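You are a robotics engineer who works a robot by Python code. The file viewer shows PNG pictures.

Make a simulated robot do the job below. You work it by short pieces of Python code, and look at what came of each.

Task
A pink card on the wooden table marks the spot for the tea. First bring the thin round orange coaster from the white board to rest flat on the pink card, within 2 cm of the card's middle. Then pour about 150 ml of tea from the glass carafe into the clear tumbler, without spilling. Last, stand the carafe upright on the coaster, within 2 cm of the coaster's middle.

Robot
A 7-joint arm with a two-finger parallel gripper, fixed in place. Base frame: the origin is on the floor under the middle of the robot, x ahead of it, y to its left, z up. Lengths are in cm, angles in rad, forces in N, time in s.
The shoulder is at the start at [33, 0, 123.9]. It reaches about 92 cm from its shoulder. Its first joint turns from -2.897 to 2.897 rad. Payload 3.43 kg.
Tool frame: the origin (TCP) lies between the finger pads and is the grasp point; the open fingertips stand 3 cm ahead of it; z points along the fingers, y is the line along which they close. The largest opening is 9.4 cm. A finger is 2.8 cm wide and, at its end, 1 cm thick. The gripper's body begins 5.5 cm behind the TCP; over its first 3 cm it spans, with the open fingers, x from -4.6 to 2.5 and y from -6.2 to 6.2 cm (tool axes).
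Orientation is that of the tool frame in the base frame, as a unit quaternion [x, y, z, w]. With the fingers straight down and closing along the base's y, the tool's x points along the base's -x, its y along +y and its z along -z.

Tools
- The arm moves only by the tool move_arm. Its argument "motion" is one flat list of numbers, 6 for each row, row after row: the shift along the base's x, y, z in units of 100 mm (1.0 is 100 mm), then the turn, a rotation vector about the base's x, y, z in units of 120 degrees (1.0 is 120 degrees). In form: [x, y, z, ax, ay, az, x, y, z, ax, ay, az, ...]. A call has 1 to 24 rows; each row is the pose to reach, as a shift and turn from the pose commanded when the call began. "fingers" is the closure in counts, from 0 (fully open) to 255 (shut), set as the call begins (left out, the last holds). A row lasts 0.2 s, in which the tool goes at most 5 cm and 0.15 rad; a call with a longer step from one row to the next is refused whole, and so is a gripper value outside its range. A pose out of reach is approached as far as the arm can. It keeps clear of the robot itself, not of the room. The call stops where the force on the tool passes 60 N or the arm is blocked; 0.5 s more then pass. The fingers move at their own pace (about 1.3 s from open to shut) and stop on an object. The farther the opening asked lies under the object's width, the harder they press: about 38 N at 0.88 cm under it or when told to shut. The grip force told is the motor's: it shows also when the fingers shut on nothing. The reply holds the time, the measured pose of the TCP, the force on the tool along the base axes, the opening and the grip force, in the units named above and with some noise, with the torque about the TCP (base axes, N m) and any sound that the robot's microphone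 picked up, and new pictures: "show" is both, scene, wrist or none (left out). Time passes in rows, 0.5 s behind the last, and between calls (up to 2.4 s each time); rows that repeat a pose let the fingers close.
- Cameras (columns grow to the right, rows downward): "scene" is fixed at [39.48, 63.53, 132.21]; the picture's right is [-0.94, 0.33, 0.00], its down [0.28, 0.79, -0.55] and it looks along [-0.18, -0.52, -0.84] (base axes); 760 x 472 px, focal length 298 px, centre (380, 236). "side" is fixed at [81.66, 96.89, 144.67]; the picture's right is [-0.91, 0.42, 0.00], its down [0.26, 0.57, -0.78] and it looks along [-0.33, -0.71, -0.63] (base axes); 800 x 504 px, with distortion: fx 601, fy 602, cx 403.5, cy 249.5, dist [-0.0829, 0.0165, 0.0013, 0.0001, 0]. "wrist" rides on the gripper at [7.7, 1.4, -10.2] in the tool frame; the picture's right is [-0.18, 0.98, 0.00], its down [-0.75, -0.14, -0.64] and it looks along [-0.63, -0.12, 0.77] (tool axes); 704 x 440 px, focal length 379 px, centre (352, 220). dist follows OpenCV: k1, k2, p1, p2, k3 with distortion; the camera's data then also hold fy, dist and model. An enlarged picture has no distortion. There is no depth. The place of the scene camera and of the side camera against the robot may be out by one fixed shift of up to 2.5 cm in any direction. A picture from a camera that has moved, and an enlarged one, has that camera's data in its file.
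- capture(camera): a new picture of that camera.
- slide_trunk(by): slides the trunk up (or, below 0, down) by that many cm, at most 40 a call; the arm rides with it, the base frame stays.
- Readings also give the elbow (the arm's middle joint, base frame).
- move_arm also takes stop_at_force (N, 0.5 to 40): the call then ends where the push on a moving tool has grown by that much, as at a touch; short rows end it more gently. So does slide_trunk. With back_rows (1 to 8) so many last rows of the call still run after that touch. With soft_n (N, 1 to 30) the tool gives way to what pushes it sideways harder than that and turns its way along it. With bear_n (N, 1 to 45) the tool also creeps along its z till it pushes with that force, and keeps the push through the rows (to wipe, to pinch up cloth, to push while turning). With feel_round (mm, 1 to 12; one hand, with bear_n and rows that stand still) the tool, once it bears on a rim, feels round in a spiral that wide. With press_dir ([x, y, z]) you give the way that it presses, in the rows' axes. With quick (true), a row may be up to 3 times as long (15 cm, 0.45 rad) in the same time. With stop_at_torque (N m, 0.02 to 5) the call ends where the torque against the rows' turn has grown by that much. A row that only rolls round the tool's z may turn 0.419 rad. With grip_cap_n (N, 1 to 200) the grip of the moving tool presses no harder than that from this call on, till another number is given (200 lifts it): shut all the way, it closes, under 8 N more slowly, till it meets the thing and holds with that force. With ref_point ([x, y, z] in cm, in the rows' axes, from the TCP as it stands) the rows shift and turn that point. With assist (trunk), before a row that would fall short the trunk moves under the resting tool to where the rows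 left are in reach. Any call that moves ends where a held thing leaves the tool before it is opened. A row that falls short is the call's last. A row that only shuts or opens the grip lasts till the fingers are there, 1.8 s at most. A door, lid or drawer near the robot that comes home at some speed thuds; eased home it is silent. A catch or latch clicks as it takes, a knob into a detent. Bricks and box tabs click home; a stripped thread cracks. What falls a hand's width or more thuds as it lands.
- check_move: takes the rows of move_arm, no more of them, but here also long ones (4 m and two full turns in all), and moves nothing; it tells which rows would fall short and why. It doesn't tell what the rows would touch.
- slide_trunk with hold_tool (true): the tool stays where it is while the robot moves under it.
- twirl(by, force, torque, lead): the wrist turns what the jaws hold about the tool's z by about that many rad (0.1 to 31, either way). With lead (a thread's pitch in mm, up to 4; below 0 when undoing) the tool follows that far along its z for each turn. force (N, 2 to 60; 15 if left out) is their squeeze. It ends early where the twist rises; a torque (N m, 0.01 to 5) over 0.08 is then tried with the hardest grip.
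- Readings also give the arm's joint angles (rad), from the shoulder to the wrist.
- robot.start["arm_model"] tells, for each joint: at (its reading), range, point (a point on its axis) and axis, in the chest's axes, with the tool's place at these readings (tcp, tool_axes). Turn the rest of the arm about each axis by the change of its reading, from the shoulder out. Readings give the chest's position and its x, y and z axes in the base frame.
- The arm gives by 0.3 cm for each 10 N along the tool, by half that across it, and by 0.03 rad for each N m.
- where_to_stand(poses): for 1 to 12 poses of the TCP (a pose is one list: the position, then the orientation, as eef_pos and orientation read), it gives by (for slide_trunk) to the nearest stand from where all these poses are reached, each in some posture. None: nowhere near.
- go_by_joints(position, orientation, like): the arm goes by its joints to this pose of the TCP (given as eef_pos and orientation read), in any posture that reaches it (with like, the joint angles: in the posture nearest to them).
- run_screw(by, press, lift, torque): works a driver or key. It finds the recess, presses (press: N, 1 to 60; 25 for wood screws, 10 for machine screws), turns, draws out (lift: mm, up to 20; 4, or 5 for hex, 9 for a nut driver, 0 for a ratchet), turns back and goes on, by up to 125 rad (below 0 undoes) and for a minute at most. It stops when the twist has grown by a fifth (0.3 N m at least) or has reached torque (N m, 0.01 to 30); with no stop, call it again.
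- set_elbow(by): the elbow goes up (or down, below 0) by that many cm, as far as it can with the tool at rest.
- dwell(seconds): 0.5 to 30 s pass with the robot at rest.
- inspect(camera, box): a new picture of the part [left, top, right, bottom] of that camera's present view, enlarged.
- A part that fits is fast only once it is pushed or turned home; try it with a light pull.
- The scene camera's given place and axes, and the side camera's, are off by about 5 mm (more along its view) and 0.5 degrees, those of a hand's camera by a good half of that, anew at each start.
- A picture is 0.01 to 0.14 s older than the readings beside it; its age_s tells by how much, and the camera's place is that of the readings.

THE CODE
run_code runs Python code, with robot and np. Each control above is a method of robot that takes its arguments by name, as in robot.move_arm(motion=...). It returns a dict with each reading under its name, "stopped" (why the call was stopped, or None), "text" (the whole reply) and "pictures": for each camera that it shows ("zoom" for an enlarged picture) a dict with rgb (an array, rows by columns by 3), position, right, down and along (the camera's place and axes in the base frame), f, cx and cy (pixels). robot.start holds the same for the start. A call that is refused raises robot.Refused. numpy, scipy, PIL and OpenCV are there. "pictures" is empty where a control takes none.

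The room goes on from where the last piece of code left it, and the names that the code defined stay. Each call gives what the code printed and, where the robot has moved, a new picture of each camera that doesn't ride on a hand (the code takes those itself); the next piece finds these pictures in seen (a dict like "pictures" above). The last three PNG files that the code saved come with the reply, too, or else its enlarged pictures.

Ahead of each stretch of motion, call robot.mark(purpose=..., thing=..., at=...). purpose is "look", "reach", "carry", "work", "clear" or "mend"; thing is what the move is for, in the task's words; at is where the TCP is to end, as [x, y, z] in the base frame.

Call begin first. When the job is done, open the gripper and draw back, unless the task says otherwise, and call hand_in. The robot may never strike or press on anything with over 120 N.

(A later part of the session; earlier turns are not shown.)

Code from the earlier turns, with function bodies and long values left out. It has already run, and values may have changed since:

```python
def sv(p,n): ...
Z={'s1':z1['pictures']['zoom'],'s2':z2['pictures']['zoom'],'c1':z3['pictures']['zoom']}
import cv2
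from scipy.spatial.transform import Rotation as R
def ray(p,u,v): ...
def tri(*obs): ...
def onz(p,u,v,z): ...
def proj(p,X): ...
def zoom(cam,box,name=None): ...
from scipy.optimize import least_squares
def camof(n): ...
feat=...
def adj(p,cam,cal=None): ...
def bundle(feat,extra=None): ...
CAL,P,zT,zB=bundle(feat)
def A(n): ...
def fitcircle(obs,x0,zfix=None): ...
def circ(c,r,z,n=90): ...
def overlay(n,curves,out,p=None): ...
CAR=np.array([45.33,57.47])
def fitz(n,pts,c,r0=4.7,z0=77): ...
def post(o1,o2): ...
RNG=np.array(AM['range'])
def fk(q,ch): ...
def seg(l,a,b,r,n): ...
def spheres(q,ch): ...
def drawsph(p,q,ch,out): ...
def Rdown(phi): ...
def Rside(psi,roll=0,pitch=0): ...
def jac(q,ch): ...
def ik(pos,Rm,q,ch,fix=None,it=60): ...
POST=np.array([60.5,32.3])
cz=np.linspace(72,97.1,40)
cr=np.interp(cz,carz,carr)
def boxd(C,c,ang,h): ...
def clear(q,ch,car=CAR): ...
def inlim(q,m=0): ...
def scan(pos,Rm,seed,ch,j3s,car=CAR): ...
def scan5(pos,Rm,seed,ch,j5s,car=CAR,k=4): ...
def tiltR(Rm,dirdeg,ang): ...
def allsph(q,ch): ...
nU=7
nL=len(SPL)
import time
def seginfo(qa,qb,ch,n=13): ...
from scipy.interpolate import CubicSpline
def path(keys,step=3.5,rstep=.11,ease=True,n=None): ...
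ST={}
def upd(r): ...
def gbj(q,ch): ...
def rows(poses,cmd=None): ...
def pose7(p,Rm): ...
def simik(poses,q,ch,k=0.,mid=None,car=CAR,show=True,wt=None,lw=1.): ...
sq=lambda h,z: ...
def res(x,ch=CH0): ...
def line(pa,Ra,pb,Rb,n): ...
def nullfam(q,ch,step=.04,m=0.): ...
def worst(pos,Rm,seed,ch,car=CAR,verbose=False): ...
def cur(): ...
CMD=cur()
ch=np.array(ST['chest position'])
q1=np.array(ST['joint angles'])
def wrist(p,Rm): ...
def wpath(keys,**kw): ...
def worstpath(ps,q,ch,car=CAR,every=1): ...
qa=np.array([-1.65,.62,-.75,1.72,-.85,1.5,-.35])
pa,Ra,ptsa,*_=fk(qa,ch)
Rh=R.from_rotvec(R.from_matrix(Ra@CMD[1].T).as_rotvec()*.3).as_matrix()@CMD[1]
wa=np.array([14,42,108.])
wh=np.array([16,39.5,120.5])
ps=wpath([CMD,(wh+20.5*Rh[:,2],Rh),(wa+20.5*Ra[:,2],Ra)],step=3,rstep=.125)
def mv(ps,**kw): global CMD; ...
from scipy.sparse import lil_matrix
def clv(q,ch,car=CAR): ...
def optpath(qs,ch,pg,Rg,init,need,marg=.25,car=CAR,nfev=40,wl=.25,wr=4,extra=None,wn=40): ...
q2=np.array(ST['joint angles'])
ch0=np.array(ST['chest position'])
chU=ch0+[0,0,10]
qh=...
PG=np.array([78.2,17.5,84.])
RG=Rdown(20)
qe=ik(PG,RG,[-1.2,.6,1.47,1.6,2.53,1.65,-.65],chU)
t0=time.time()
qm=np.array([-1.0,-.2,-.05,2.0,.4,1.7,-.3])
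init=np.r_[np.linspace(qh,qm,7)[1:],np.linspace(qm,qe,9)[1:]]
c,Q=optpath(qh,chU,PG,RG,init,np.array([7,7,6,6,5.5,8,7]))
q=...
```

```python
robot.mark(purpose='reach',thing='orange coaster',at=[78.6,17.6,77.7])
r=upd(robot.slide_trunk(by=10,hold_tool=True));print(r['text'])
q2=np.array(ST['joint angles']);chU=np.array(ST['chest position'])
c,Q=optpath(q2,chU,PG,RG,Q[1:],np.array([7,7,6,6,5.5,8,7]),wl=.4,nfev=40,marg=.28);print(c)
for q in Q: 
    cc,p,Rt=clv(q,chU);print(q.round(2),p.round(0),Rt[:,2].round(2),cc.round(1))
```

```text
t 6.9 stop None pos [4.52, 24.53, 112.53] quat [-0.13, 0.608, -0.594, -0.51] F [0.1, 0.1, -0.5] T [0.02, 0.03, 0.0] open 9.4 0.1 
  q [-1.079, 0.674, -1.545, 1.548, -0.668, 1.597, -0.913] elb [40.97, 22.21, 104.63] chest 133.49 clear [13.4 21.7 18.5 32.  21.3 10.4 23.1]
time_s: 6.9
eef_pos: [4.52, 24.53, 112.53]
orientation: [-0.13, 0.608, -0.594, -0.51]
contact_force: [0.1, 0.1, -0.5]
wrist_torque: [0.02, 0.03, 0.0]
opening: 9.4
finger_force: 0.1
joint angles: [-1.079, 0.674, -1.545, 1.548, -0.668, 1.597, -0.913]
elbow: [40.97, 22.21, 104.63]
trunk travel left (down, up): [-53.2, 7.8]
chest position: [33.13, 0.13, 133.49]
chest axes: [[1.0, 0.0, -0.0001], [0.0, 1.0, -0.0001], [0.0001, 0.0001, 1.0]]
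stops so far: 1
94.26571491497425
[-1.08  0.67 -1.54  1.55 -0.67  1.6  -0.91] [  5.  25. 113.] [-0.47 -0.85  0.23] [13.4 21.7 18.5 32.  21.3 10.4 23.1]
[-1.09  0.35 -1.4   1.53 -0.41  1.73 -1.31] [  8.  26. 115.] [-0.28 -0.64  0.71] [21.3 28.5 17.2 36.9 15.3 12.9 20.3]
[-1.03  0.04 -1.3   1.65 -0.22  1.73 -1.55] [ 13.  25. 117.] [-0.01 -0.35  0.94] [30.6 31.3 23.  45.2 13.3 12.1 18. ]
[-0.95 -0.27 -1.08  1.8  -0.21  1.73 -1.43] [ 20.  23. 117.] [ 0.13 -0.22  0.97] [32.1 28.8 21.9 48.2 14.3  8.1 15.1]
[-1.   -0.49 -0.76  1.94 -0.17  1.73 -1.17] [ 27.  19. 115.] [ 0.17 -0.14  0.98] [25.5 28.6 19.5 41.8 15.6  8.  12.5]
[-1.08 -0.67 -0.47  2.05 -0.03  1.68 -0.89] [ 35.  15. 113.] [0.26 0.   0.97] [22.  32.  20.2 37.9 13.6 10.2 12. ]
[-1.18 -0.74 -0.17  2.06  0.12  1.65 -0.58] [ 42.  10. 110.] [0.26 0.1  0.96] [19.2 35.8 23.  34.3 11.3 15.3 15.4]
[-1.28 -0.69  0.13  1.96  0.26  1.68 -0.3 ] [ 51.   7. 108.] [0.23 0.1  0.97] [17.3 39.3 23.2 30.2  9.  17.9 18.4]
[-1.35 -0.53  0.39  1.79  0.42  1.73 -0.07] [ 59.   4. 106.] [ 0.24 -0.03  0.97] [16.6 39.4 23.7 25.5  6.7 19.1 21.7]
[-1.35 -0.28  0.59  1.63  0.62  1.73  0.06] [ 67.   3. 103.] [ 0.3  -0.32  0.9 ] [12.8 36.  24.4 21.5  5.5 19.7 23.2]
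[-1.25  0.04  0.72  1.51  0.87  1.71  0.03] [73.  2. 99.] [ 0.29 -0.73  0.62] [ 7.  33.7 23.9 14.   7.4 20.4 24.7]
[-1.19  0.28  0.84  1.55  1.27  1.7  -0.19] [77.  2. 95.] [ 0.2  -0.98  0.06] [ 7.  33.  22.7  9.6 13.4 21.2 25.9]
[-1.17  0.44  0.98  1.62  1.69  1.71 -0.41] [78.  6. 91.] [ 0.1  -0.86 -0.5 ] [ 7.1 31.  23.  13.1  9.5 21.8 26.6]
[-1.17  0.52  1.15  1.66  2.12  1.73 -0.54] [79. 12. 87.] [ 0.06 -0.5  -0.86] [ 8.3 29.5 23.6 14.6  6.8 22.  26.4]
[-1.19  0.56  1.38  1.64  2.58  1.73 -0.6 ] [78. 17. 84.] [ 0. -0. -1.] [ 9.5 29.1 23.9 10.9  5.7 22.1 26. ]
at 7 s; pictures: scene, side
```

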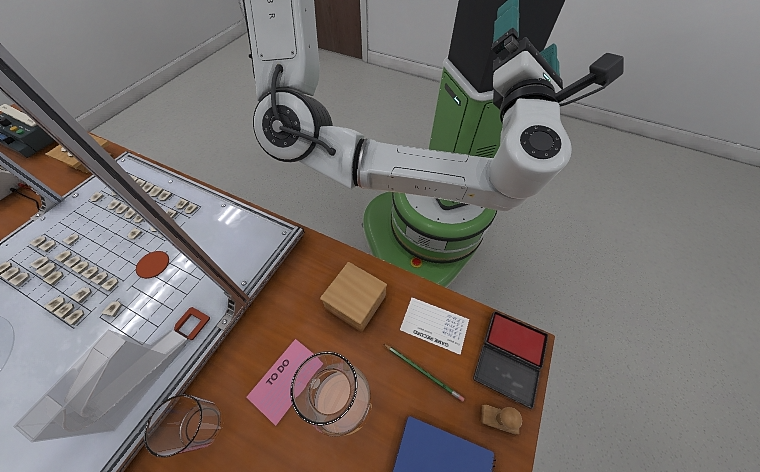

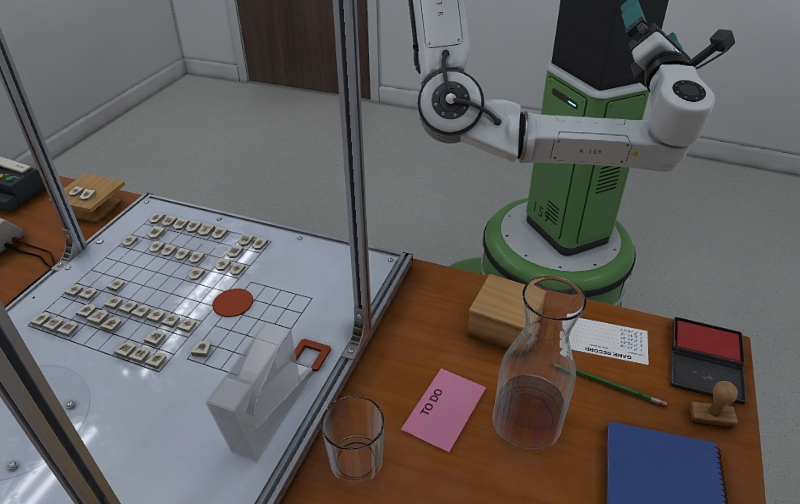

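```python
def rows(poses,cmd=None):
    p0,R0=cmd or CMD;out=[];prev=np.zeros(3)
    for p,Rm in poses:
        rv=R.from_matrix(Rm@R0.T).as_rotvec();a=np.linalg.norm(rv)
        if a>1.5:
            alt=rv*(a-2*np.pi)/a
            if np.linalg.norm(alt-prev)<np.linalg.norm(rv-prev): rv=alt
        prev=rv;out+=[float(round(v,5)) for v in np.r_[(np.array(p)-p0)/10,rv/np.radians(120)]]
    return out
def resample(dense,step=4.4,rstep=.135,ein=True,eout=True,n=None):
    P_=np.array([d[0] for d in dense]);Rs=R.from_matrix(np.array([d[1] for d in dense]))
    L=np.maximum(np.linalg.norm(np.diff(P_,axis=0),axis=1)/step,(Rs[1:]*Rs[:-1].inv()).magnitude()/rstep);s=np.r_[0,np.cumsum(L+1e-9)]
    from scipy.spatial.transform import Slerp
    m=n or int(np.ceil(s[-1]+(.9 if ein else 0)+(.9 if eout else 0)))
    v=np.ones(m)
    if ein: v[:2]=[.35,.75]
    if eout: v[-2:]=[.75,.35]
    u=np.minimum(np.cumsum(v)/v.sum()*s[-1],s[-1]);sl=Slerp(s,Rs)
    return [(np.array([np.interp(t,s,P_[:,k]) for k in range(3)]),sl(t).as_matrix()) for t in u]
def jpath(Q,ch,start,end,n=300):
    cs=CubicSpline(np.arange(len(Q)),Q,bc_type='natural');t=np.linspace(0,1,n);D=[fk(cs(u*(len(Q)-1)),ch)[:2] for u in t]
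    d0=start[0]-D[0][0];d1=end[0]-D[-1][0];r0=R.from_matrix(start[1]@D[0][1].T).as_rotvec();r1=R.from_matrix(end[1]@D[-1][1].T).as_rotvec()
    return [(p+d0*(1-u)+d1*u,R.from_rotvec(r0*(1-u)+r1*u).as_matrix()@Rm) for (p,Rm),u in zip(D,t)]
print(CMD[0],cur()[0])
ps=resample(jpath(Q,chU,CMD,(PG,RG)));print(len(ps))
q,o=simik(ps,q2,chU,show=False);print(o.round(2))
print([round(R.from_matrix(p[1]@CMD[1].T).magnitude(),2) for p in ps])
print(robot.check_move(motion=rows(ps[:24]))['text'])
print(robot.check_move(motion=rows(ps[1::2]))['text'])
```

```text
[  4.50838045  24.44981541 112.70639768] [  4.52  24.53 112.53]
49
[[  4.62  24.48 112.97  -1.09   0.65  -1.53   1.55  -0.65   1.6   -0.94   0.    13.89  22.29  18.2   32.19  20.91  10.14  22.89]
 [  4.91  24.59 113.49  -1.09   0.61  -1.52   1.54  -0.62   1.62  -0.99   0.    14.76  23.27  17.62  32.57  20.01  10.25  22.49]
 [  5.4   24.76 114.05  -1.09   0.56  -1.49   1.53  -0.57   1.65  -1.07   0.    15.99  24.7   17.05  33.2   18.87  10.56  21.98]
 [  5.98  24.95 114.49  -1.09   0.51  -1.46   1.53  -0.53   1.67  -1.14   0.    17.29  26.24  16.72  33.98  17.81  10.99  21.52]
 [  6.63  25.12 114.83  -1.09   0.45  -1.44   1.53  -0.48   1.69  -1.2    0.    18.68  27.72  16.67  34.91  16.82  11.53  21.09]
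 [  7.34  25.25 115.11  -1.09   0.4   -1.42   1.53  -0.44   1.71  -1.27   0.    20.15  28.51  16.91  36.    15.93  12.14  20.67]
 [  8.08  25.32 115.38  -1.09   0.34  -1.4    1.54  -0.4    1.73  -1.33   0.    21.7   29.02  17.47  37.23  15.15  12.8   20.19]
 [  8.85  25.34 115.66  -1.09   0.28  -1.38   1.55  -0.35   1.73  -1.39   0.    23.25  29.7   18.33  38.61  14.51  13.52  19.71]
 [  9.69  25.31 115.96  -1.08   0.22  -1.36   1.57  -0.31   1.74  -1.44   0.    24.92  30.52  19.48  40.13  14.    14.3   19.26]
 [ 10.65  25.25 116.27  -1.07   0.16  -1.34   1.6   -0.27   1.73  -1.49   0.    26.76  31.4   20.9   41.77  13.62  14.72  18.83]
 [ 11.79  25.15 116.58  -1.05   0.09  -1.32   1.63  -0.24   1.73  -1.54   0.    28.87  32.12  22.61  43.6   13.39  13.04  18.37]
 [ 13.3   24.94 116.83  -1.02   0.01  -1.3    1.67  -0.21   1.72  -1.56   0.    31.57  31.28  23.33  46.03  13.33  11.35  17.81]
 [ 15.48  24.47 116.94  -0.97  -0.1   -1.25   1.72  -0.21   1.72  -1.53   0.    35.55  30.32  23.15  49.76  13.54   9.59  16.91]
 [ 19.    23.33 116.74  -0.91  -0.27  -1.13   1.79  -0.23   1.73  -1.43   0.    32.91  29.17  22.38  48.97  14.34   7.73  15.31]
 [ 22.96  21.59 116.08  -0.92  -0.4   -0.96   1.87  -0.22   1.73  -1.3    0.    29.12  28.5   21.07  45.37  15.16   7.12  13.83]
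 [ 26.7   19.52 115.17  -0.95  -0.5   -0.8    1.93  -0.19   1.73  -1.16   0.    26.01  28.76  19.87  42.35  15.85   7.18  12.48]
 [ 30.28  17.22 114.14  -0.99  -0.59  -0.66   1.99  -0.13   1.71  -1.02   0.01  23.88  30.01  19.56  40.12  14.87   7.79  11.58]
 [ 33.79  14.88 112.98  -1.03  -0.67  -0.52   2.04  -0.06   1.68  -0.88   0.    22.43  31.8   20.27  38.4   13.86   9.12  11.69]
 [ 37.39  12.68 111.82  -1.08  -0.72  -0.37   2.07   0.02   1.66  -0.74   0.    21.1   33.64  21.35  36.74  12.82  11.22  12.79]
 [ 41.12  10.68 110.74  -1.13  -0.74  -0.22   2.07   0.08   1.64  -0.6    0.    19.8   35.41  22.69  35.02  11.76  13.74  14.69]
 [ 44.98   8.9  109.68  -1.17  -0.74  -0.08   2.04   0.15   1.65  -0.46   0.    18.65  37.1   23.02  33.29  10.67  15.33  15.88]
 [ 48.92   7.33 108.62  -1.22  -0.71   0.06   1.99   0.22   1.66  -0.32   0.    17.75  38.72  23.08  31.33   9.54  16.54  17.41]
 [ 52.93   5.95 107.55  -1.25  -0.65   0.19   1.92   0.29   1.68  -0.2    0.    17.12  40.22  23.28  29.08   8.37  17.47  19.55]
 [ 57.     4.77 106.46  -1.29  -0.57   0.31   1.83   0.36   1.7   -0.09   0.    16.76  39.94  23.54  26.79   7.24  18.1   21.23]
 [ 61.11   3.77 105.35  -1.31  -0.47   0.42   1.75   0.45   1.72  -0.01   0.01  16.74  38.7   23.85  24.55   6.31  18.51  22.13]
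 [ 64.6    3.   104.24  -1.31  -0.36   0.51   1.68   0.54   1.72   0.05   0.01  15.2   37.23  24.23  22.74   5.76  18.85  22.83]
 [ 67.05   2.49 103.16  -1.3   -0.27   0.56   1.63   0.61   1.72   0.07   0.    12.66  35.94  24.46  21.5    5.54  19.32  23.38]
 [ 68.92   2.13 102.12  -1.28  -0.18   0.6    1.58   0.68   1.72   0.08   0.    10.52  34.88  24.63  20.15   5.6   19.93  23.81]
 [ 70.45   1.88 101.15  -1.26  -0.1    0.63   1.55   0.75   1.72   0.07   0.     8.82  34.14  24.42  17.64   5.97  20.08  24.17]
 [ 71.76   1.68 100.24  -1.23  -0.02   0.66   1.53   0.82   1.72   0.05   0.     7.63  33.77  24.17  15.53   6.66  20.26  24.48]
 [ 72.88   1.54  99.39  -1.21   0.04   0.68   1.52   0.89   1.71   0.02   0.     6.97  33.79  23.95  13.93   7.64  20.44  24.75]
 [ 73.84   1.46  98.55  -1.19   0.1    0.7    1.51   0.97   1.71  -0.02   0.     6.79  34.07  23.25  12.93   8.85  20.62  24.99]
 [ 74.69   1.49  97.71  -1.18   0.15   0.72   1.52   1.05   1.71  -0.06   0.     6.83  33.93  22.83  11.76  10.26  20.79  25.21]
 [ 75.44   1.66  96.85  -1.17   0.19   0.74   1.53   1.14   1.71  -0.11   0.     6.94  33.62  22.69  10.57  11.81  20.95  25.42]
 [ 76.11   1.98  95.97  -1.16   0.24   0.76   1.54   1.23   1.71  -0.16   0.     7.01  33.31  22.77   9.86  13.46  21.11  25.61]
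 [ 76.69   2.45  95.09  -1.15   0.28   0.79   1.56   1.32   1.72  -0.21   0.     7.16  33.22  23.02   9.66  13.42  21.27  25.78]
 [ 77.19   3.08  94.19  -1.15   0.31   0.82   1.57   1.41   1.72  -0.26   0.     7.11  33.09  23.13   9.95  12.53  21.42  25.92]
 [ 77.62   3.86  93.29  -1.14   0.35   0.84   1.59   1.5    1.73  -0.31   0.     7.03  32.51  23.03  10.65  11.49  21.56  26.04]
 [ 77.98   4.8   92.38  -1.14   0.38   0.88   1.61   1.6    1.74  -0.36   0.     7.13  32.1   23.03  11.65  10.55  21.69  26.16]
 [ 78.29   5.9   91.47  -1.13   0.41   0.91   1.62   1.7    1.74  -0.4    0.     7.4   31.83  23.12  12.81   9.69  21.8   26.28]
 [ 78.55   7.15  90.54  -1.13   0.44   0.94   1.64   1.8    1.75  -0.44   0.     7.7   31.39  23.24  14.02   8.92  21.9   26.41]
 [ 78.76   8.51  89.59  -1.13   0.46   0.98   1.65   1.91   1.76  -0.47   0.     8.03  30.97  23.39  15.05   8.21  21.97  26.45]
 [ 78.88   9.95  88.6   -1.13   0.47   1.02   1.66   2.03   1.76  -0.49   0.     8.48  30.67  23.53  15.59   7.54  22.03  26.42]
 [ 78.9   11.43  87.56  -1.13   0.48   1.07   1.66   2.14   1.76  -0.51   0.     8.92  30.47  23.66  14.73   6.91  22.07  26.38]
 [ 78.8   12.92  86.48  -1.13   0.49   1.12   1.66   2.26   1.76  -0.53   0.     9.42  30.37  23.77  13.67   6.32  22.09  26.28]
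 [ 78.62  14.41  85.47  -1.14   0.5    1.17   1.65   2.38   1.76  -0.54   0.     9.89  30.33  23.86  12.71   5.86  22.11  26.19]
 [ 78.41  15.9   84.63  -1.14   0.51   1.23   1.64   2.51   1.76  -0.55   0.    10.19  30.31  23.94  11.86   5.62  22.12  26.09]
 [ 78.26  17.    84.16  -1.15   0.51   1.27   1.63   2.6    1.76  -0.55   0.    10.42  30.29  23.98  11.27   5.63  22.12  26.01]
 [ 78.2   17.5   84.    -1.15   0.52   1.29   1.63   2.64   1.75  -0.56   0.    10.53  30.28  24.    10.9    5.7   22.12  25.97]]
[0.05, 0.15, 0.28, 0.42, 0.55, 0.68, 0.81, 0.95, 1.08, 1.21, 1.34, 1.47, 1.6, 1.72, 1.79, 1.82, 1.86, 1.89, 1.9, 1.88, 1.85, 1.81, 1.78, 1.75, 1.72, 1.72, 1.74, 1.76, 1.79, 1.83, 1.88, 1.93, 2.0, 2.06, 2.14, 2.21, 2.29, 2.37, 2.46, 2.54, 2.62, 2.69, 2.76, 2.84, 2.9, 2.97, 3.03, 3.08, 3.09]
every row is in reach
every row is in reach
at 7 s; pictures: scene, side
```

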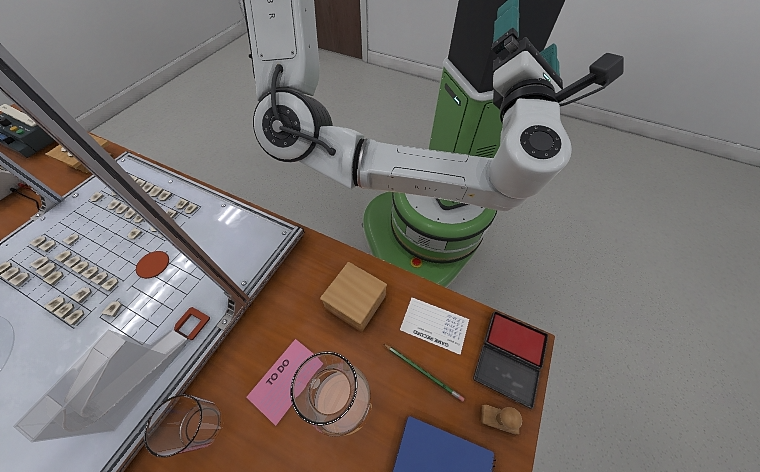

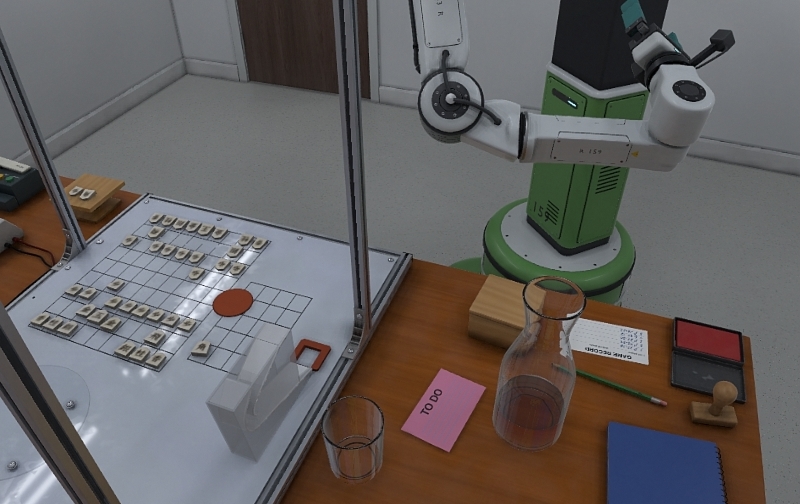

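```python
D=jpath(Q,chU,CMD,(PG,RG));k=int(np.argmin([abs(d[0][0]-54) for d in D]))
def fit_rows(dense,start,**kw):
    for f in np.arange(1,.5,-.02):
        ps=resample(dense,step=4.8*f,rstep=.146*f,**kw);m=np.array([0.]*6+rows(ps,start)).reshape(-1,6);d=np.diff(m,axis=0)
        ok=all(R.from_matrix(b[1]@a[1].T).magnitude()<.148 for a,b in zip([start]+ps[:-1],ps))
        if ok and np.linalg.norm(d[:,:3],axis=1).max()<.495: return ps,np.linalg.norm(d[:,3:],axis=1).max()*2.094
p1,m1=fit_rows(D[:k+1],CMD);p2,m2=fit_rows(D[k:],D[k]);print(len(p1),m1,len(p2),m2)
qp,o=simik(p1,q2,chU,show=False);print(qp.round(2),o[:,11:].min(0).round(1))
robot.mark(purpose='reach',thing='orange coaster',at=[78.6,17.6,77.7])
r=mv(p1,show='wrist');sv(r['pictures']['wrist'],'w1.png');Z['w1']=r['pictures']['wrist']
```

```text
23 0.14267062510500614 25 0.1603699958468816
[-1.26 -0.63  0.22  1.9   0.3   1.69 -0.17] [13.9 22.3 16.7 28.5  8.1  7.  11.6]
t 11.9 stop None pos [53.91, 5.66, 107.13] quat [0.015, 0.119, 0.402, 0.908] F [-0.2, -1.4, -0.3] T [0.01, -0.01, 0.01] open 9.4 0.0 
  q [-1.276, -0.628, 0.229, 1.881, 0.305, 1.695, -0.178] elb [28.27, -18.5, 101.27] chest 133.64 clear [17.  40.6 23.4 28.4  7.9 17.9 20.6]
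   ["joints allow a turn about the tool's z of: [3.665, -4.363]"]
at 12 s; pictures: scene, side, w1.png
```

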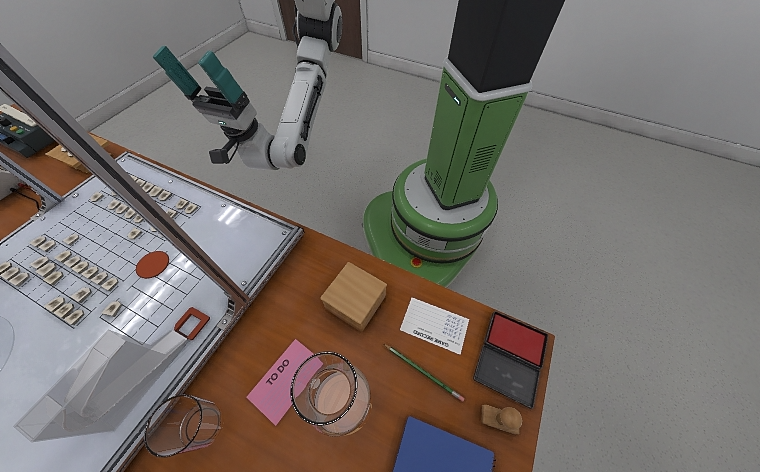

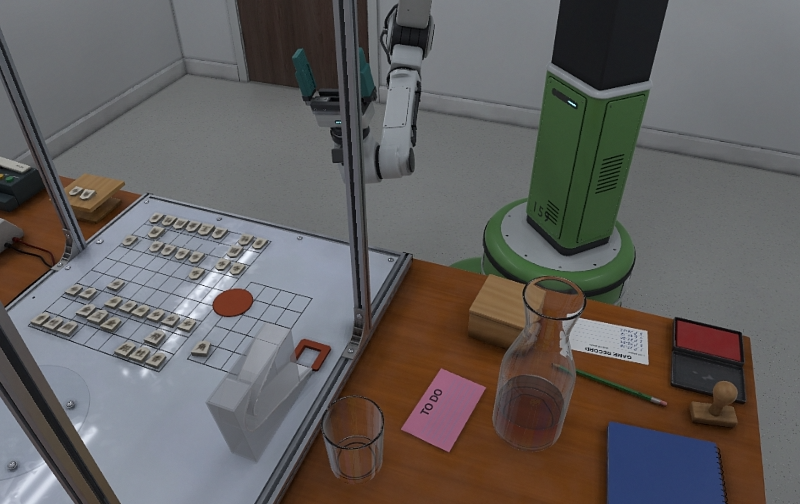

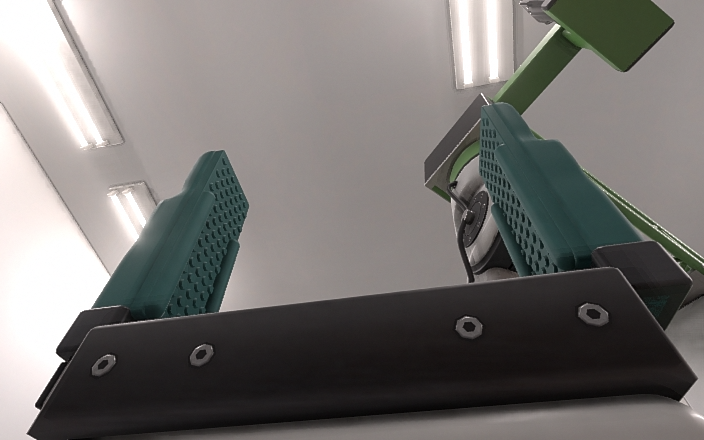

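```python
print(ray(A('w1'),610,25),ray(A('w1'),500,100))
p2,m2=fit_rows(D[k:],CMD,ein=False);print(len(p2),m2)
q3=np.array(ST['joint angles']);ch=np.array(ST['chest position'])
qp,o=simik(p2,q3,ch,show=False);print(qp.round(2),o[:,11:].min(0).round(1))
assert len(p2)<=24 and o[:,11].min()>6
print(robot.check_move(motion=rows(p2))['text'])
try:
    r=mv(p2,fingers=27,show='wrist');sv(r['pictures']['wrist'],'w2.png');Z['w2']=r['pictures']['wrist']
except robot.Refused as e: print('refused',e)
```

```text
(array([55.5716981 , 11.78467524, 95.68346118]), array([-0.33352452,  0.17156553,  0.92699874])) (array([55.5716981 , 11.78467524, 95.68346118]), array([-0.26978273, -0.05802398,  0.96117142]))
24 0.16103763743950278
[-1.16  0.53  1.31  1.62  2.62  1.74 -0.56] [ 6.8 30.1 22.7  9.7  5.5 18.5 21.6]
every row is in reach
t 17.2 stop None pos [78.34, 17.55, 83.86] quat [0.985, 0.172, 0.002, 0.001] F [-0.3, -0.1, 0.0] T [-0.01, 0.0, 0.0] open 8.4 0.0 
  q [-1.201, 0.592, 1.419, 1.625, 2.553, 1.696, -0.62] elb [44.11, 18.46, 103.44] chest 133.63 clear [ 8.8 28.5 23.9 10.6  5.5 22.  26.1]
   ["joints allow a turn about the tool's z of: [4.189, -2.618]"]
at 17 s; pictures: scene, side, w2.png
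```

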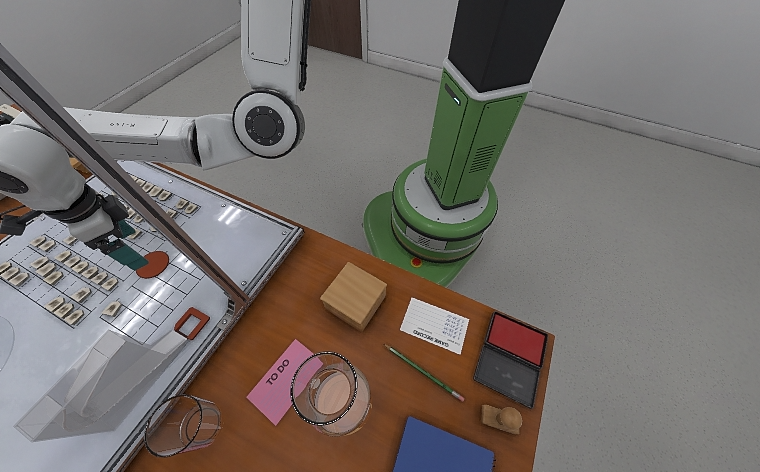

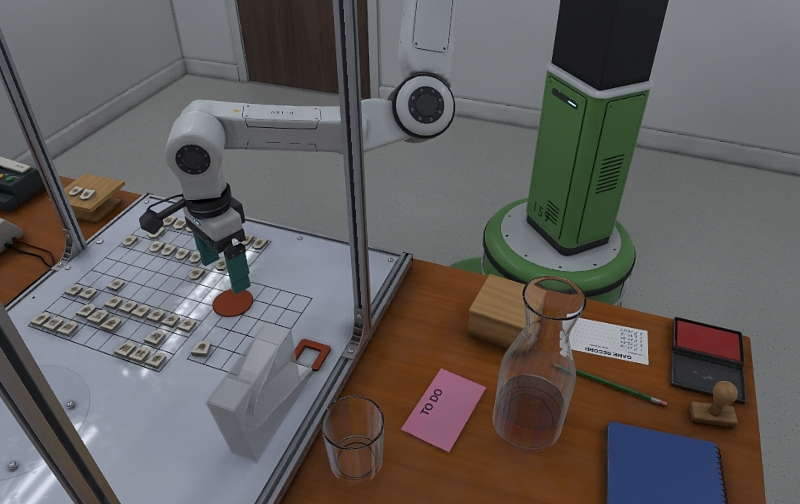

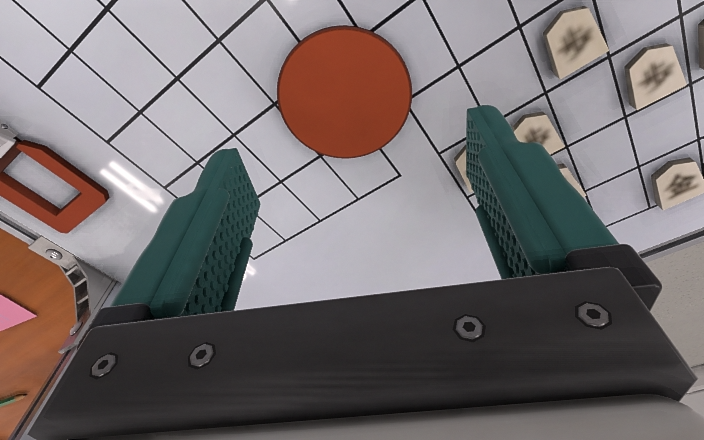

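```python
zoom('wrist',[200,0,520,200],'w_coa');zoom('wrist',[0,150,320,350],'w_left')
for k in('b1','b2','b3','b4','b5','scr2','cA'): print(k,proj(A('w2'),P[k]).round(1),proj(A('w_coa'),P[k]).round(1),proj(A('w_left'),P[k]).round(1))
X=onz(A('s_coa'),503,136,zB);print(X,proj(A('w2'),X),proj(A('w_coa'),X))
```

```text
b1 [[276.8  -3.6]] [[169.   -7.8]] [[ 609.  -337.8]]
b2 [[175.4 184.2]] [[-54.1 405.3]] [[385.9  75.3]]
b3 [[326.1 -46.4]] [[ 277.4 -102.1]] [[ 717.4 -432.1]]
b4 [[ 262.4 -147.3]] [[ 137.3 -324.1]] [[ 577.3 -654.1]]
b5 [[448.3 148.9]] [[546.3 327.5]] [[986.3  -2.5]]
scr2 [[ 65.1 250.4]] [[-296.8  551. ]] [[143.2 221. ]]
cA [[ 42.5 314.6]] [[-346.4  692. ]] [[ 93.6 362. ]]
[74.46483905 13.68344541 74.63573032] [[408.19231624 171.6272261 ]] [[458.02309574 377.57989741]]
at 17 s; pictures: w_coa.png, w_left.png
```

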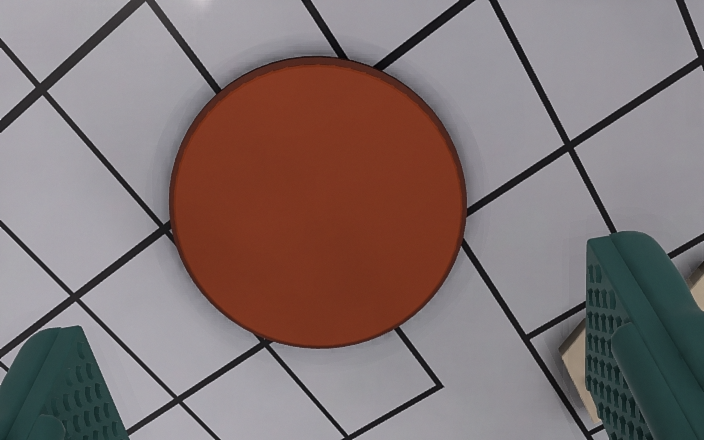

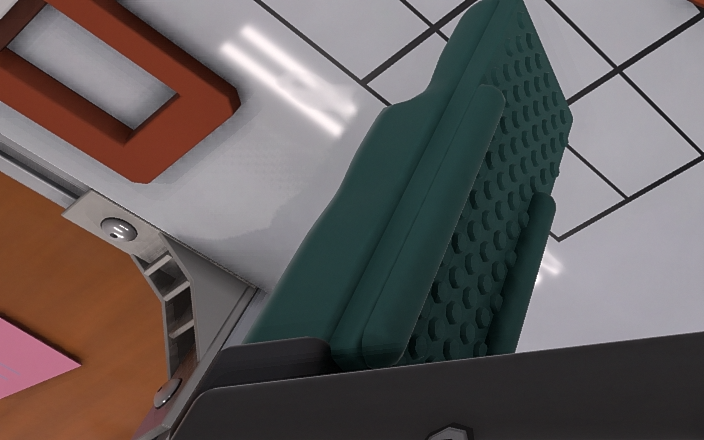

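```python
feat['b1'][1].append(('w_coa',147,-2));feat['b2'][1].append(('w_left',361,81));feat['b5'][1].append(('w_coa',528,339))
feat['scr2'][1].append(('w_left',119,229));feat['cA'][1].append(('w_left',81,365))
feat['b6']=('B',[('s_coa',503,136),('w_coa',441,386)])
feat['b7']=('B',[('s1',499,201),('w_left',558,239)])
feat['b8']=('B',[('s_coa',375,431),('c_coa',303,394),('w_coa',42,89)])
feat['b9']=('B',[('s_coa',621,269),('c_coa',528,259),('w_coa',178,399)][::2])
feat['b10']=('B',[('s_coa',268,172),('w_coa',569,147)])
CAL,P,zT,zB=bundle(feat);print(CAL)
for k in P: print(k,P[k].round(2),[np.round(proj(A(n),P[k])[0]-[u,v],1).tolist() for n,u,v in feat[k][1]])
def redmask(p):
    a=np.asarray(p['rgb']).astype(float);m=((a[...,0]>1.7*a[...,2])&(a[...,0]>1.6*a[...,1])&(a[...,0]>50)).astype('uint8')
    c=max(cv2.findContours(m,cv2.RETR_EXTERNAL,cv2.CHAIN_APPROX_NONE)[0],key=cv2.contourArea)[:,0];return c[::12]
print(fitcircle([(n,redmask(Z[n])) for n in('s_coa','c_coa','w_coa')],[78,17,75,3.5]))
for n in('s_coa','c_coa','w_coa'): print(n,fitcircle([(n,redmask(Z[n]))],[78,17,75,3.5],zfix=zB+.25))
```

```text
cost 22.287770824546076 shift [ 1.   -0.11  1.17] T 72.23 B 75.03 sd [0.26 0.24 0.09 0.11 0.26]
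{'s': (array([ 1.00426973, -0.29447539,  0.81597941]), array([ 0.00079724, -0.00339014, -0.0027915 ])), 'c': (array([1.09680156, 0.07339071, 1.64279669]), array([-0.00199013, -0.00171197,  0.00520857])), 'w': (array([0.10520258, 0.04579684, 0.07429307]), array([ 0.00072474,  0.00024794, -0.00186914]))}
cA [51.75 43.39 72.24] [[-0.0, 0.6], [-0.2, -0.6], [-0.4, -0.8], [-0.4, -0.3]]
cB [47.35 49.56 72.25] [[-0.6, 0.5], [-0.2, -0.9]]
cC [57.66 56.97 72.24] [[-0.2, 0.1], [0.3, -0.2], [-0.1, 0.2]]
cD [62.13 50.78 72.23] [[-0.3, 0.6], [0.1, 0.4], [0.1, -0.3], [0.0, -0.4]]
g1 [21.63 56.8  72.22] [[-0.9, -0.1], [0.5, -0.8], [0.6, -0.1]]
g2 [31.2  48.45 72.22] [[0.4, -1.0], [0.3, 0.3]]
g3 [26.23 42.69 72.22] [[0.6, -1.2], [0.3, 0.3]]
g4 [16.4  50.75 72.21] [[-1.0, -3.0], [1.3, 4.3]]
scr [49.5  19.05 75.09] [[0.8, 1.2], [0.3, 0.4], [-0.7, 0.7]]
scr2 [64.03 36.42 75.07] [[0.5, -0.7], [-0.3, 0.6], [0.0, -0.3]]
ptip [35.36 49.99 72.04] [[2.4, 1.1], [-1.7, -1.1]]
pend [24.81 64.1  72.62] [[-0.3, 0.1], [1.1, 0.2], [-0.1, 0.1]]
b1 [82.24 22.05 75.  ] [[-0.8, -1.2], [0.8, -0.1], [-0.8, -0.2]]
b2 [71.15 27.94 75.06] [[-0.3, 0.9], [-0.2, 1.1], [1.1, 1.0]]
b3 [84.14 20.13 75.  ] [[0.6, -0.7], [-0.9, 0.4]]
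b4 [86.78 22.79 75.04] [[-0.1, 0.1], [0.1, -0.1]]
b5 [76.1  12.17 75.05] [[1.4, -0.7], [0.1, -0.6], [-0.2, -1.8]]
b6 [74.28 14.02 75.03] [[0.1, -0.4], [-0.2, -0.3]]
b7 [65.81 22.61 75.05] [[0.7, 0.5], [0.3, -0.4]]
b8 [80.18 24.2  75.02] [[0.3, -0.3], [-0.2, -0.2], [-0.2, -0.2]]
b9 [72.66 20.98 75.04] [[-0.8, 1.4], [0.4, 1.5]]
b10 [80.83 12.72 75.03] [[-0.7, 0.6], [0.1, 0.7]]
(array([78.4 , 17.99, 75.23,  3.4 ]), np.float64(0.018))
s_coa (array([78.4 , 18.06, 74.16,  3.39]), np.float64(0.01))
c_coa (array([78.36, 18.01, 73.3 ,  3.4 ]), np.float64(0.018))
w_coa (array([78.43, 18.  , 71.63,  3.4 ]), np.float64(0.009))
at 17 s; pictures: none, as the robot has not moved
```

```python
COA=np.array([78.42,18.0])
def meanpos(n=6):
    rs=[robot.capture(camera='wrist') for _ in range(n)];return rs
rs=meanpos();print(rs[0].keys());print([r['pictures']['wrist']['position'].round(2).tolist() for r in rs])
tgt=COA-[.1,.03]
ps=[(np.array([*(CMD[0][:2]+(tgt-CMD[0][:2])*min(1,(i+1)/3)),z]),RG) for i,z in enumerate([83,81.8,80.6,79.5,78.9,78.6,78.45,78.35,78.25,78.15,78.05,77.95,77.85,77.75])]
robot.mark(purpose='reach',thing='orange coaster',at=[78.4,18.0,78.05])
r=mv(ps,stop_at_force=3,show='wrist');sv(r['pictures']['wrist'],'w3.png');Z['w3']=r['pictures']['wrist']
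zoom('side',[180,255,290,325],'s_g');
```

```text
dict_keys(['stopped', 'text', 'taken', 'pictures'])
[[86.03, 18.99, 94.07], [86.03, 18.99, 94.07], [86.03, 18.99, 94.07], [86.03, 18.99, 94.07], [86.03, 18.99, 94.07], [86.03, 18.99, 94.07]]
t 20.8 stop stopped in row 10: the force on the tool changed by as much as was asked; the commanded pose now lies on the row's line, as far along as the tool got pos [78.4, 18.0, 78.19] quat [0.985, 0.172, 0.002, 0.001] F [0.2, 0.4, 0.5] T [0.05, 0.04, 0.01] open 8.4 0.1 
  q [-1.19, 0.611, 1.508, 1.47, 2.531, 1.52, -0.616] elb [44.7, 18.29, 103.56] chest 133.57 clear [ 8.6 28.5 23.9 10.3 -0.1 22.1 26.8]
   ["joints allow a turn about the tool's z of: [4.189, -2.618]", "stopped in row 10: the force on the tool changed by as much as was asked; the commanded pose now lies on the row's line, as far along as the tool got"]
at 21 s; pictures: scene, side, w3.png, s_g.png
```

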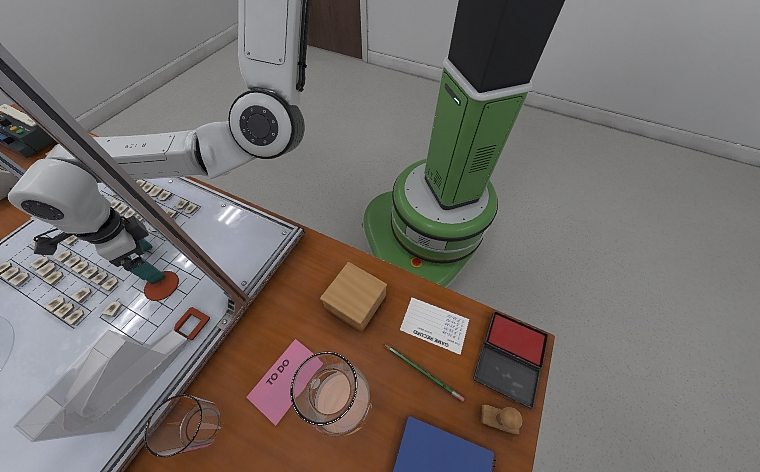

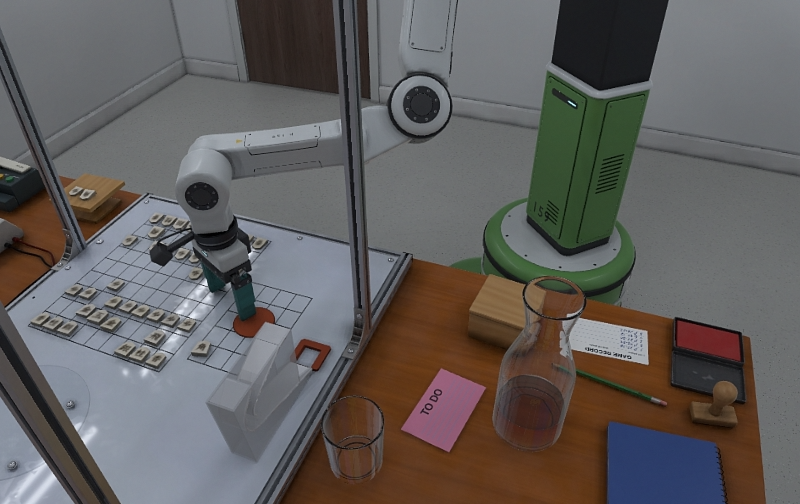

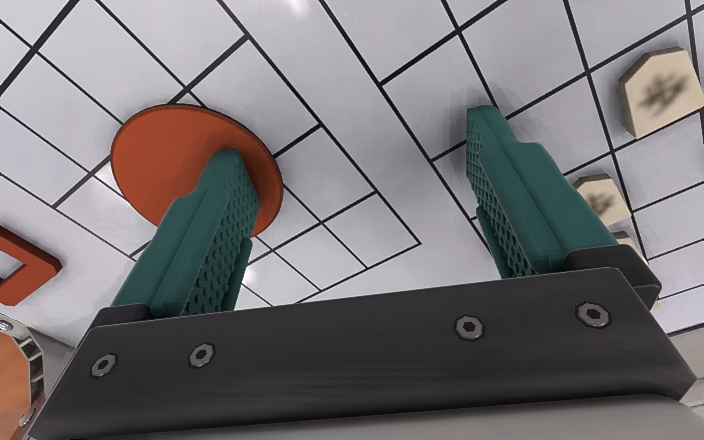

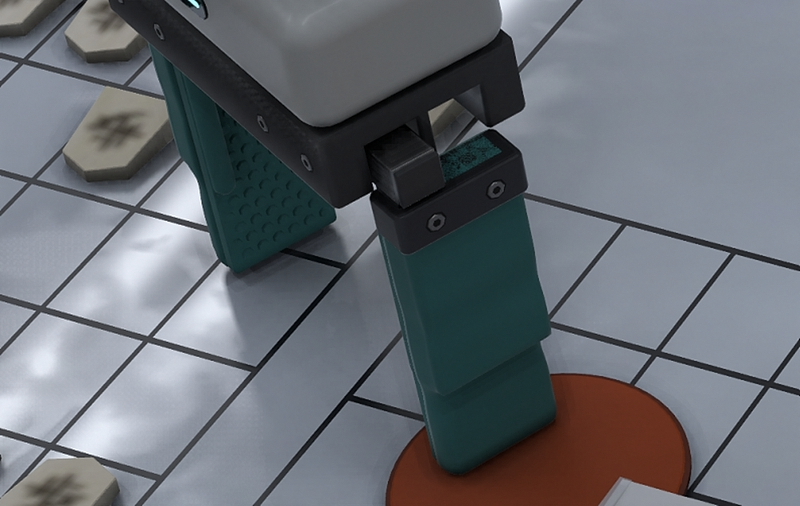

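```python
def redpts(p,box=None):
    a=np.asarray(p['rgb']).astype(float);m=((a[...,0]>1.7*a[...,2])&(a[...,0]>1.6*a[...,1])&(a[...,0]>50)).astype('uint8')
    if box: mm=np.zeros_like(m);mm[box[1]:box[3],box[0]:box[2]]=1;m*=mm
    return max(cv2.findContours(m,cv2.RETR_EXTERNAL,cv2.CHAIN_APPROX_NONE)[0],key=cv2.contourArea)[:,0][::3]
def coafit(n,z,box=None,r=3.4):
    X=np.array([onz(A(n),u,v,z)[:2] for u,v in redpts(Z[n],box)]);H=X[cv2.convexHull(X.astype('float32'),returnPoints=False)[:,0]]
    s=least_squares(lambda c:np.linalg.norm(H-c,axis=1)-r,H.mean(0),loss='cauchy',f_scale=.05);return s.x.round(2),np.median(np.abs(s.fun)).round(3),len(H)
print(coafit('w3',75.25,[95,90,300,250]))
zoom('wrist',[60,60,380,260],'w_c2');zoom('side',[200,280,330,362],'s_c2');zoom('scene',[110,245,220,313],'c_c2')
for n in('w_c2','s_c2','c_c2'): print(n,coafit(n,75.25,[120,0,560,440]))
```

```text
(array([76.25, 24.17]), np.float64(0.012), 55)
w_c2 (array([76.24, 24.15]), np.float64(0.017), 90)
s_c2 (array([76.26, 24.1 ]), np.float64(0.012), 54)
c_c2 (array([76.21, 24.08]), np.float64(0.01), 75)
at 21 s; pictures: w_c2.png, s_c2.png, c_c2.png
```

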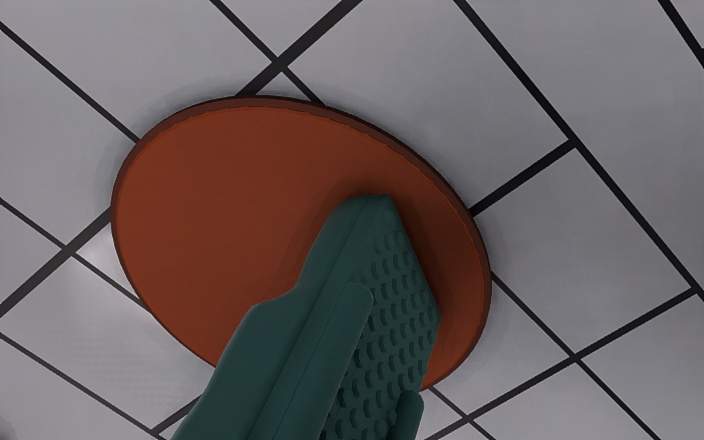

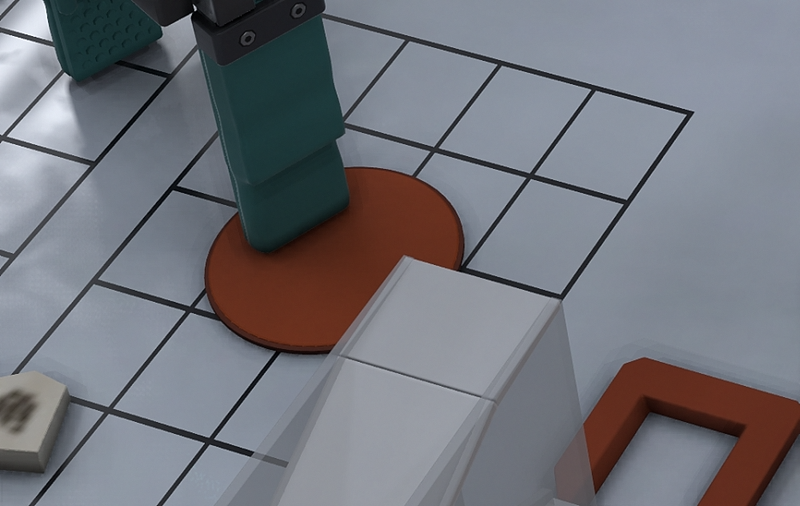

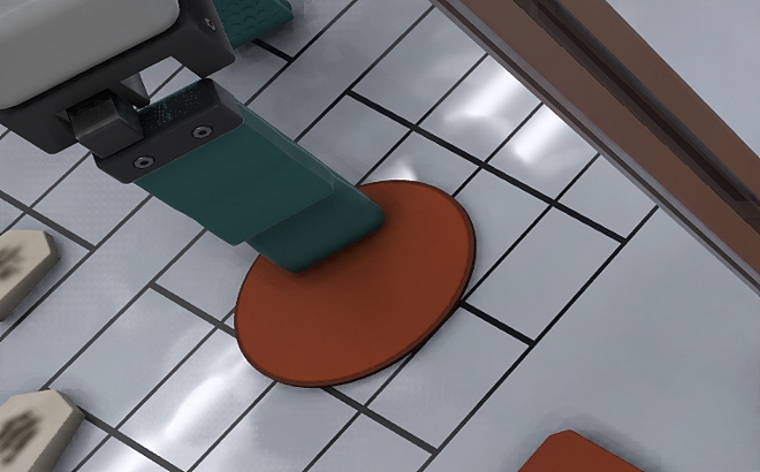

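```python
print(simik(ps[:10],np.array([-1.201,0.592,1.419,1.625,2.553,1.696,-0.62]),ch,show=False)[0].round(3))
COA=np.array([76.24,24.13]);q4=np.array(ST['joint angles']);ch=np.array(ST['chest position'])
p0=CMD[0];tgt=COA-[.08,.03]
hop=[(np.array([*(p0[:2]+(tgt-p0[:2])*f),z]),RG) for f,z in [(0,78.8),(.06,79.6),(.3,80),(.65,80),(.93,79.8),(1,79.3)]]
q,o=simik(hop+[(np.array([*tgt,78]),RG)],q4,ch)
F=nullfam(q,ch,.12)
for x in F[:14]: print(x.round(2),fk(x,ch)[2][3].round(0),clv(x,ch)[0].round(1))
```

```text
[-1.172  0.57   1.446  1.46   2.576  1.545 -0.583]
[[78.4  18.   78.8  -1.19  0.62  1.5   1.48  2.53  1.54 -0.63  0.    8.49 28.41 23.94 10.41  0.5  22.12 26.73]
 [78.27 18.37 79.6  -1.2   0.62  1.5   1.51  2.52  1.56 -0.62  0.    8.28 28.15 23.82 10.03  1.3  22.08 26.64]
 [77.73 19.83 80.   -1.23  0.63  1.5   1.52  2.52  1.57 -0.6   0.    7.84 27.67 23.53  8.51  1.7  21.96 26.61]
 [76.94 21.96 80.   -1.28  0.63  1.5   1.51  2.51  1.56 -0.55  0.    6.86 27.11 23.21  6.33  1.7  21.8  26.65]
 [76.32 23.67 79.8  -1.3   0.64  1.5   1.49  2.5   1.55 -0.52  0.    5.95 26.72 23.01  4.62  1.5  21.7  26.72]
 [76.16 24.1  79.3  -1.31  0.64  1.51  1.48  2.5   1.53 -0.51  0.    5.78 26.71 22.96  4.2   1.   21.69 26.79]
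 [76.16 24.1  78.   -1.29  0.64  1.51  1.44  2.5   1.5  -0.5   0.    5.92 26.93 22.83  4.2  -0.3  21.73 26.94]]
[-0.95  0.38  0.82  1.36  2.86  1.63 -0.2 ] [ 45.  12. 100.] [10.6 34.1 24.6  4.2 -0.3 22.  26.7]
[-1.01  0.4   0.91  1.37  2.83  1.62 -0.23] [ 44.  13. 100.] [10.1 33.5 24.3  4.2 -0.3 21.9 26.8]
[-1.07  0.42  1.    1.38  2.79  1.61 -0.26] [ 44.  13. 101.] [ 9.6 32.6 24.   4.2 -0.3 21.9 26.8]
[-1.12  0.45  1.09  1.39  2.75  1.6  -0.29] [ 44.  14. 101.] [ 9.1 31.8 23.7  4.2 -0.3 21.8 26.8]
[-1.17  0.48  1.18  1.4   2.7   1.59 -0.33] [ 43.  15. 101.] [ 8.6 30.8 23.4  4.2 -0.3 21.8 26.8]
[-1.21  0.51  1.27  1.41  2.66  1.57 -0.37] [ 43.  17. 102.] [ 8.  29.9 23.1  4.2 -0.3 21.7 26.9]
[-1.24  0.55  1.35  1.42  2.61  1.55 -0.41] [ 43.  18. 102.] [ 7.3 28.9 22.9  4.2 -0.3 21.7 26.9]
[-1.27  0.59  1.43  1.43  2.56  1.53 -0.45] [ 43.  19. 103.] [ 6.7 27.9 22.8  4.2 -0.3 21.7 26.9]
[-1.29  0.64  1.51  1.44  2.5   1.5  -0.5 ] [ 43.  20. 104.] [ 5.9 26.9 22.8  4.2 -0.3 21.7 26.9]
[-1.31  0.69  1.59  1.45  2.45  1.47 -0.54] [ 43.  22. 105.] [ 5.1 26.  23.   4.2 -0.3 21.8 27. ]
[-1.32  0.74  1.66  1.46  2.4   1.43 -0.59] [ 43.  23. 106.] [ 4.3 25.3 23.2  4.2 -0.3 21.9 27. ]
[-1.32  0.79  1.73  1.46  2.34  1.39 -0.63] [ 43.  24. 107.] [ 3.6 24.7 23.7  4.2 -0.3 22.  27. ]
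[-1.32  0.85  1.79  1.47  2.29  1.34 -0.68] [ 43.  25. 108.] [ 2.8 24.  24.3  4.2 -0.3 22.1 27. ]
[-1.31  0.9   1.86  1.48  2.24  1.29 -0.72] [ 44.  27. 110.] [ 2.  23.5 25.   4.2 -0.3 22.3 27.1]
at 21 s; pictures: none, as the robot has not moved
```

```python
robot.mark(purpose='mend',thing='orange coaster',at=[76.2,24.1,78.0])
r=mv(hop,show='wrist');Z['w4']=r['pictures']['wrist'];sv(Z['w4'],'w4.png')
c,e,n=coafit('w4',75.25,[240,20,480,300]);print(c,e,n)
if np.linalg.norm(c-COA)<.25:
    ps=[(np.array([*tgt,z]),RG) for z in [78.8,78.45,78.25,78.12,78.02,77.92,77.82,77.72,77.62]]
    r=mv(ps,stop_at_force=3,show='wrist');Z['w5']=r['pictures']['wrist'];sv(Z['w5'],'w5.png')
    print(coafit('w5',75.25,[240,20,480,300]))
    zoom('side',[205,285,305,348],'s_g')
```

```text
t 22.5 stop None pos [76.26, 24.21, 79.31] quat [0.984, 0.176, -0.001, -0.001] F [0.7, 0.0, 0.3] T [0.0, 0.01, -0.03] open 8.4 0.1 
  q [-1.306, 0.644, 1.506, 1.477, 2.499, 1.538, -0.511] elb [42.25, 20.88, 103.9] chest 133.57 clear [ 5.7 26.7 23.   4.1  1.1 21.7 26.8]
   ["joints allow a turn about the tool's z of: [4.014, -2.793]"]
[76.23 24.09] 0.027 70
t 24.7 stop stopped in row 8: the force on the tool changed by as much as was asked; the commanded pose now lies on the row's line, as far along as the tool got pos [76.2, 24.1, 78.12] quat [0.984, 0.176, -0.001, -0.001] F [-0.9, -0.3, 1.0] T [-0.05, -0.02, -0.01] open 8.4 0.0 
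  q [-1.29, 0.639, 1.51, 1.433, 2.501, 1.499, -0.504] elb [42.93, 20.24, 104.26] chest 133.56 clear [ 5.8 26.9 22.9  4.2 -0.3 21.8 27. ]
   ["joints allow a turn about the tool's z of: [4.014, -2.793]", "stopped in row 8: the force on the tool changed by as much as was asked; the commanded pose now lies on the row's line, as far along as the tool got"]
(array([76.28, 23.99]), np.float64(0.013), 69)
at 25 s; pictures: scene, side, w4.png, w5.png, s_g.png
```

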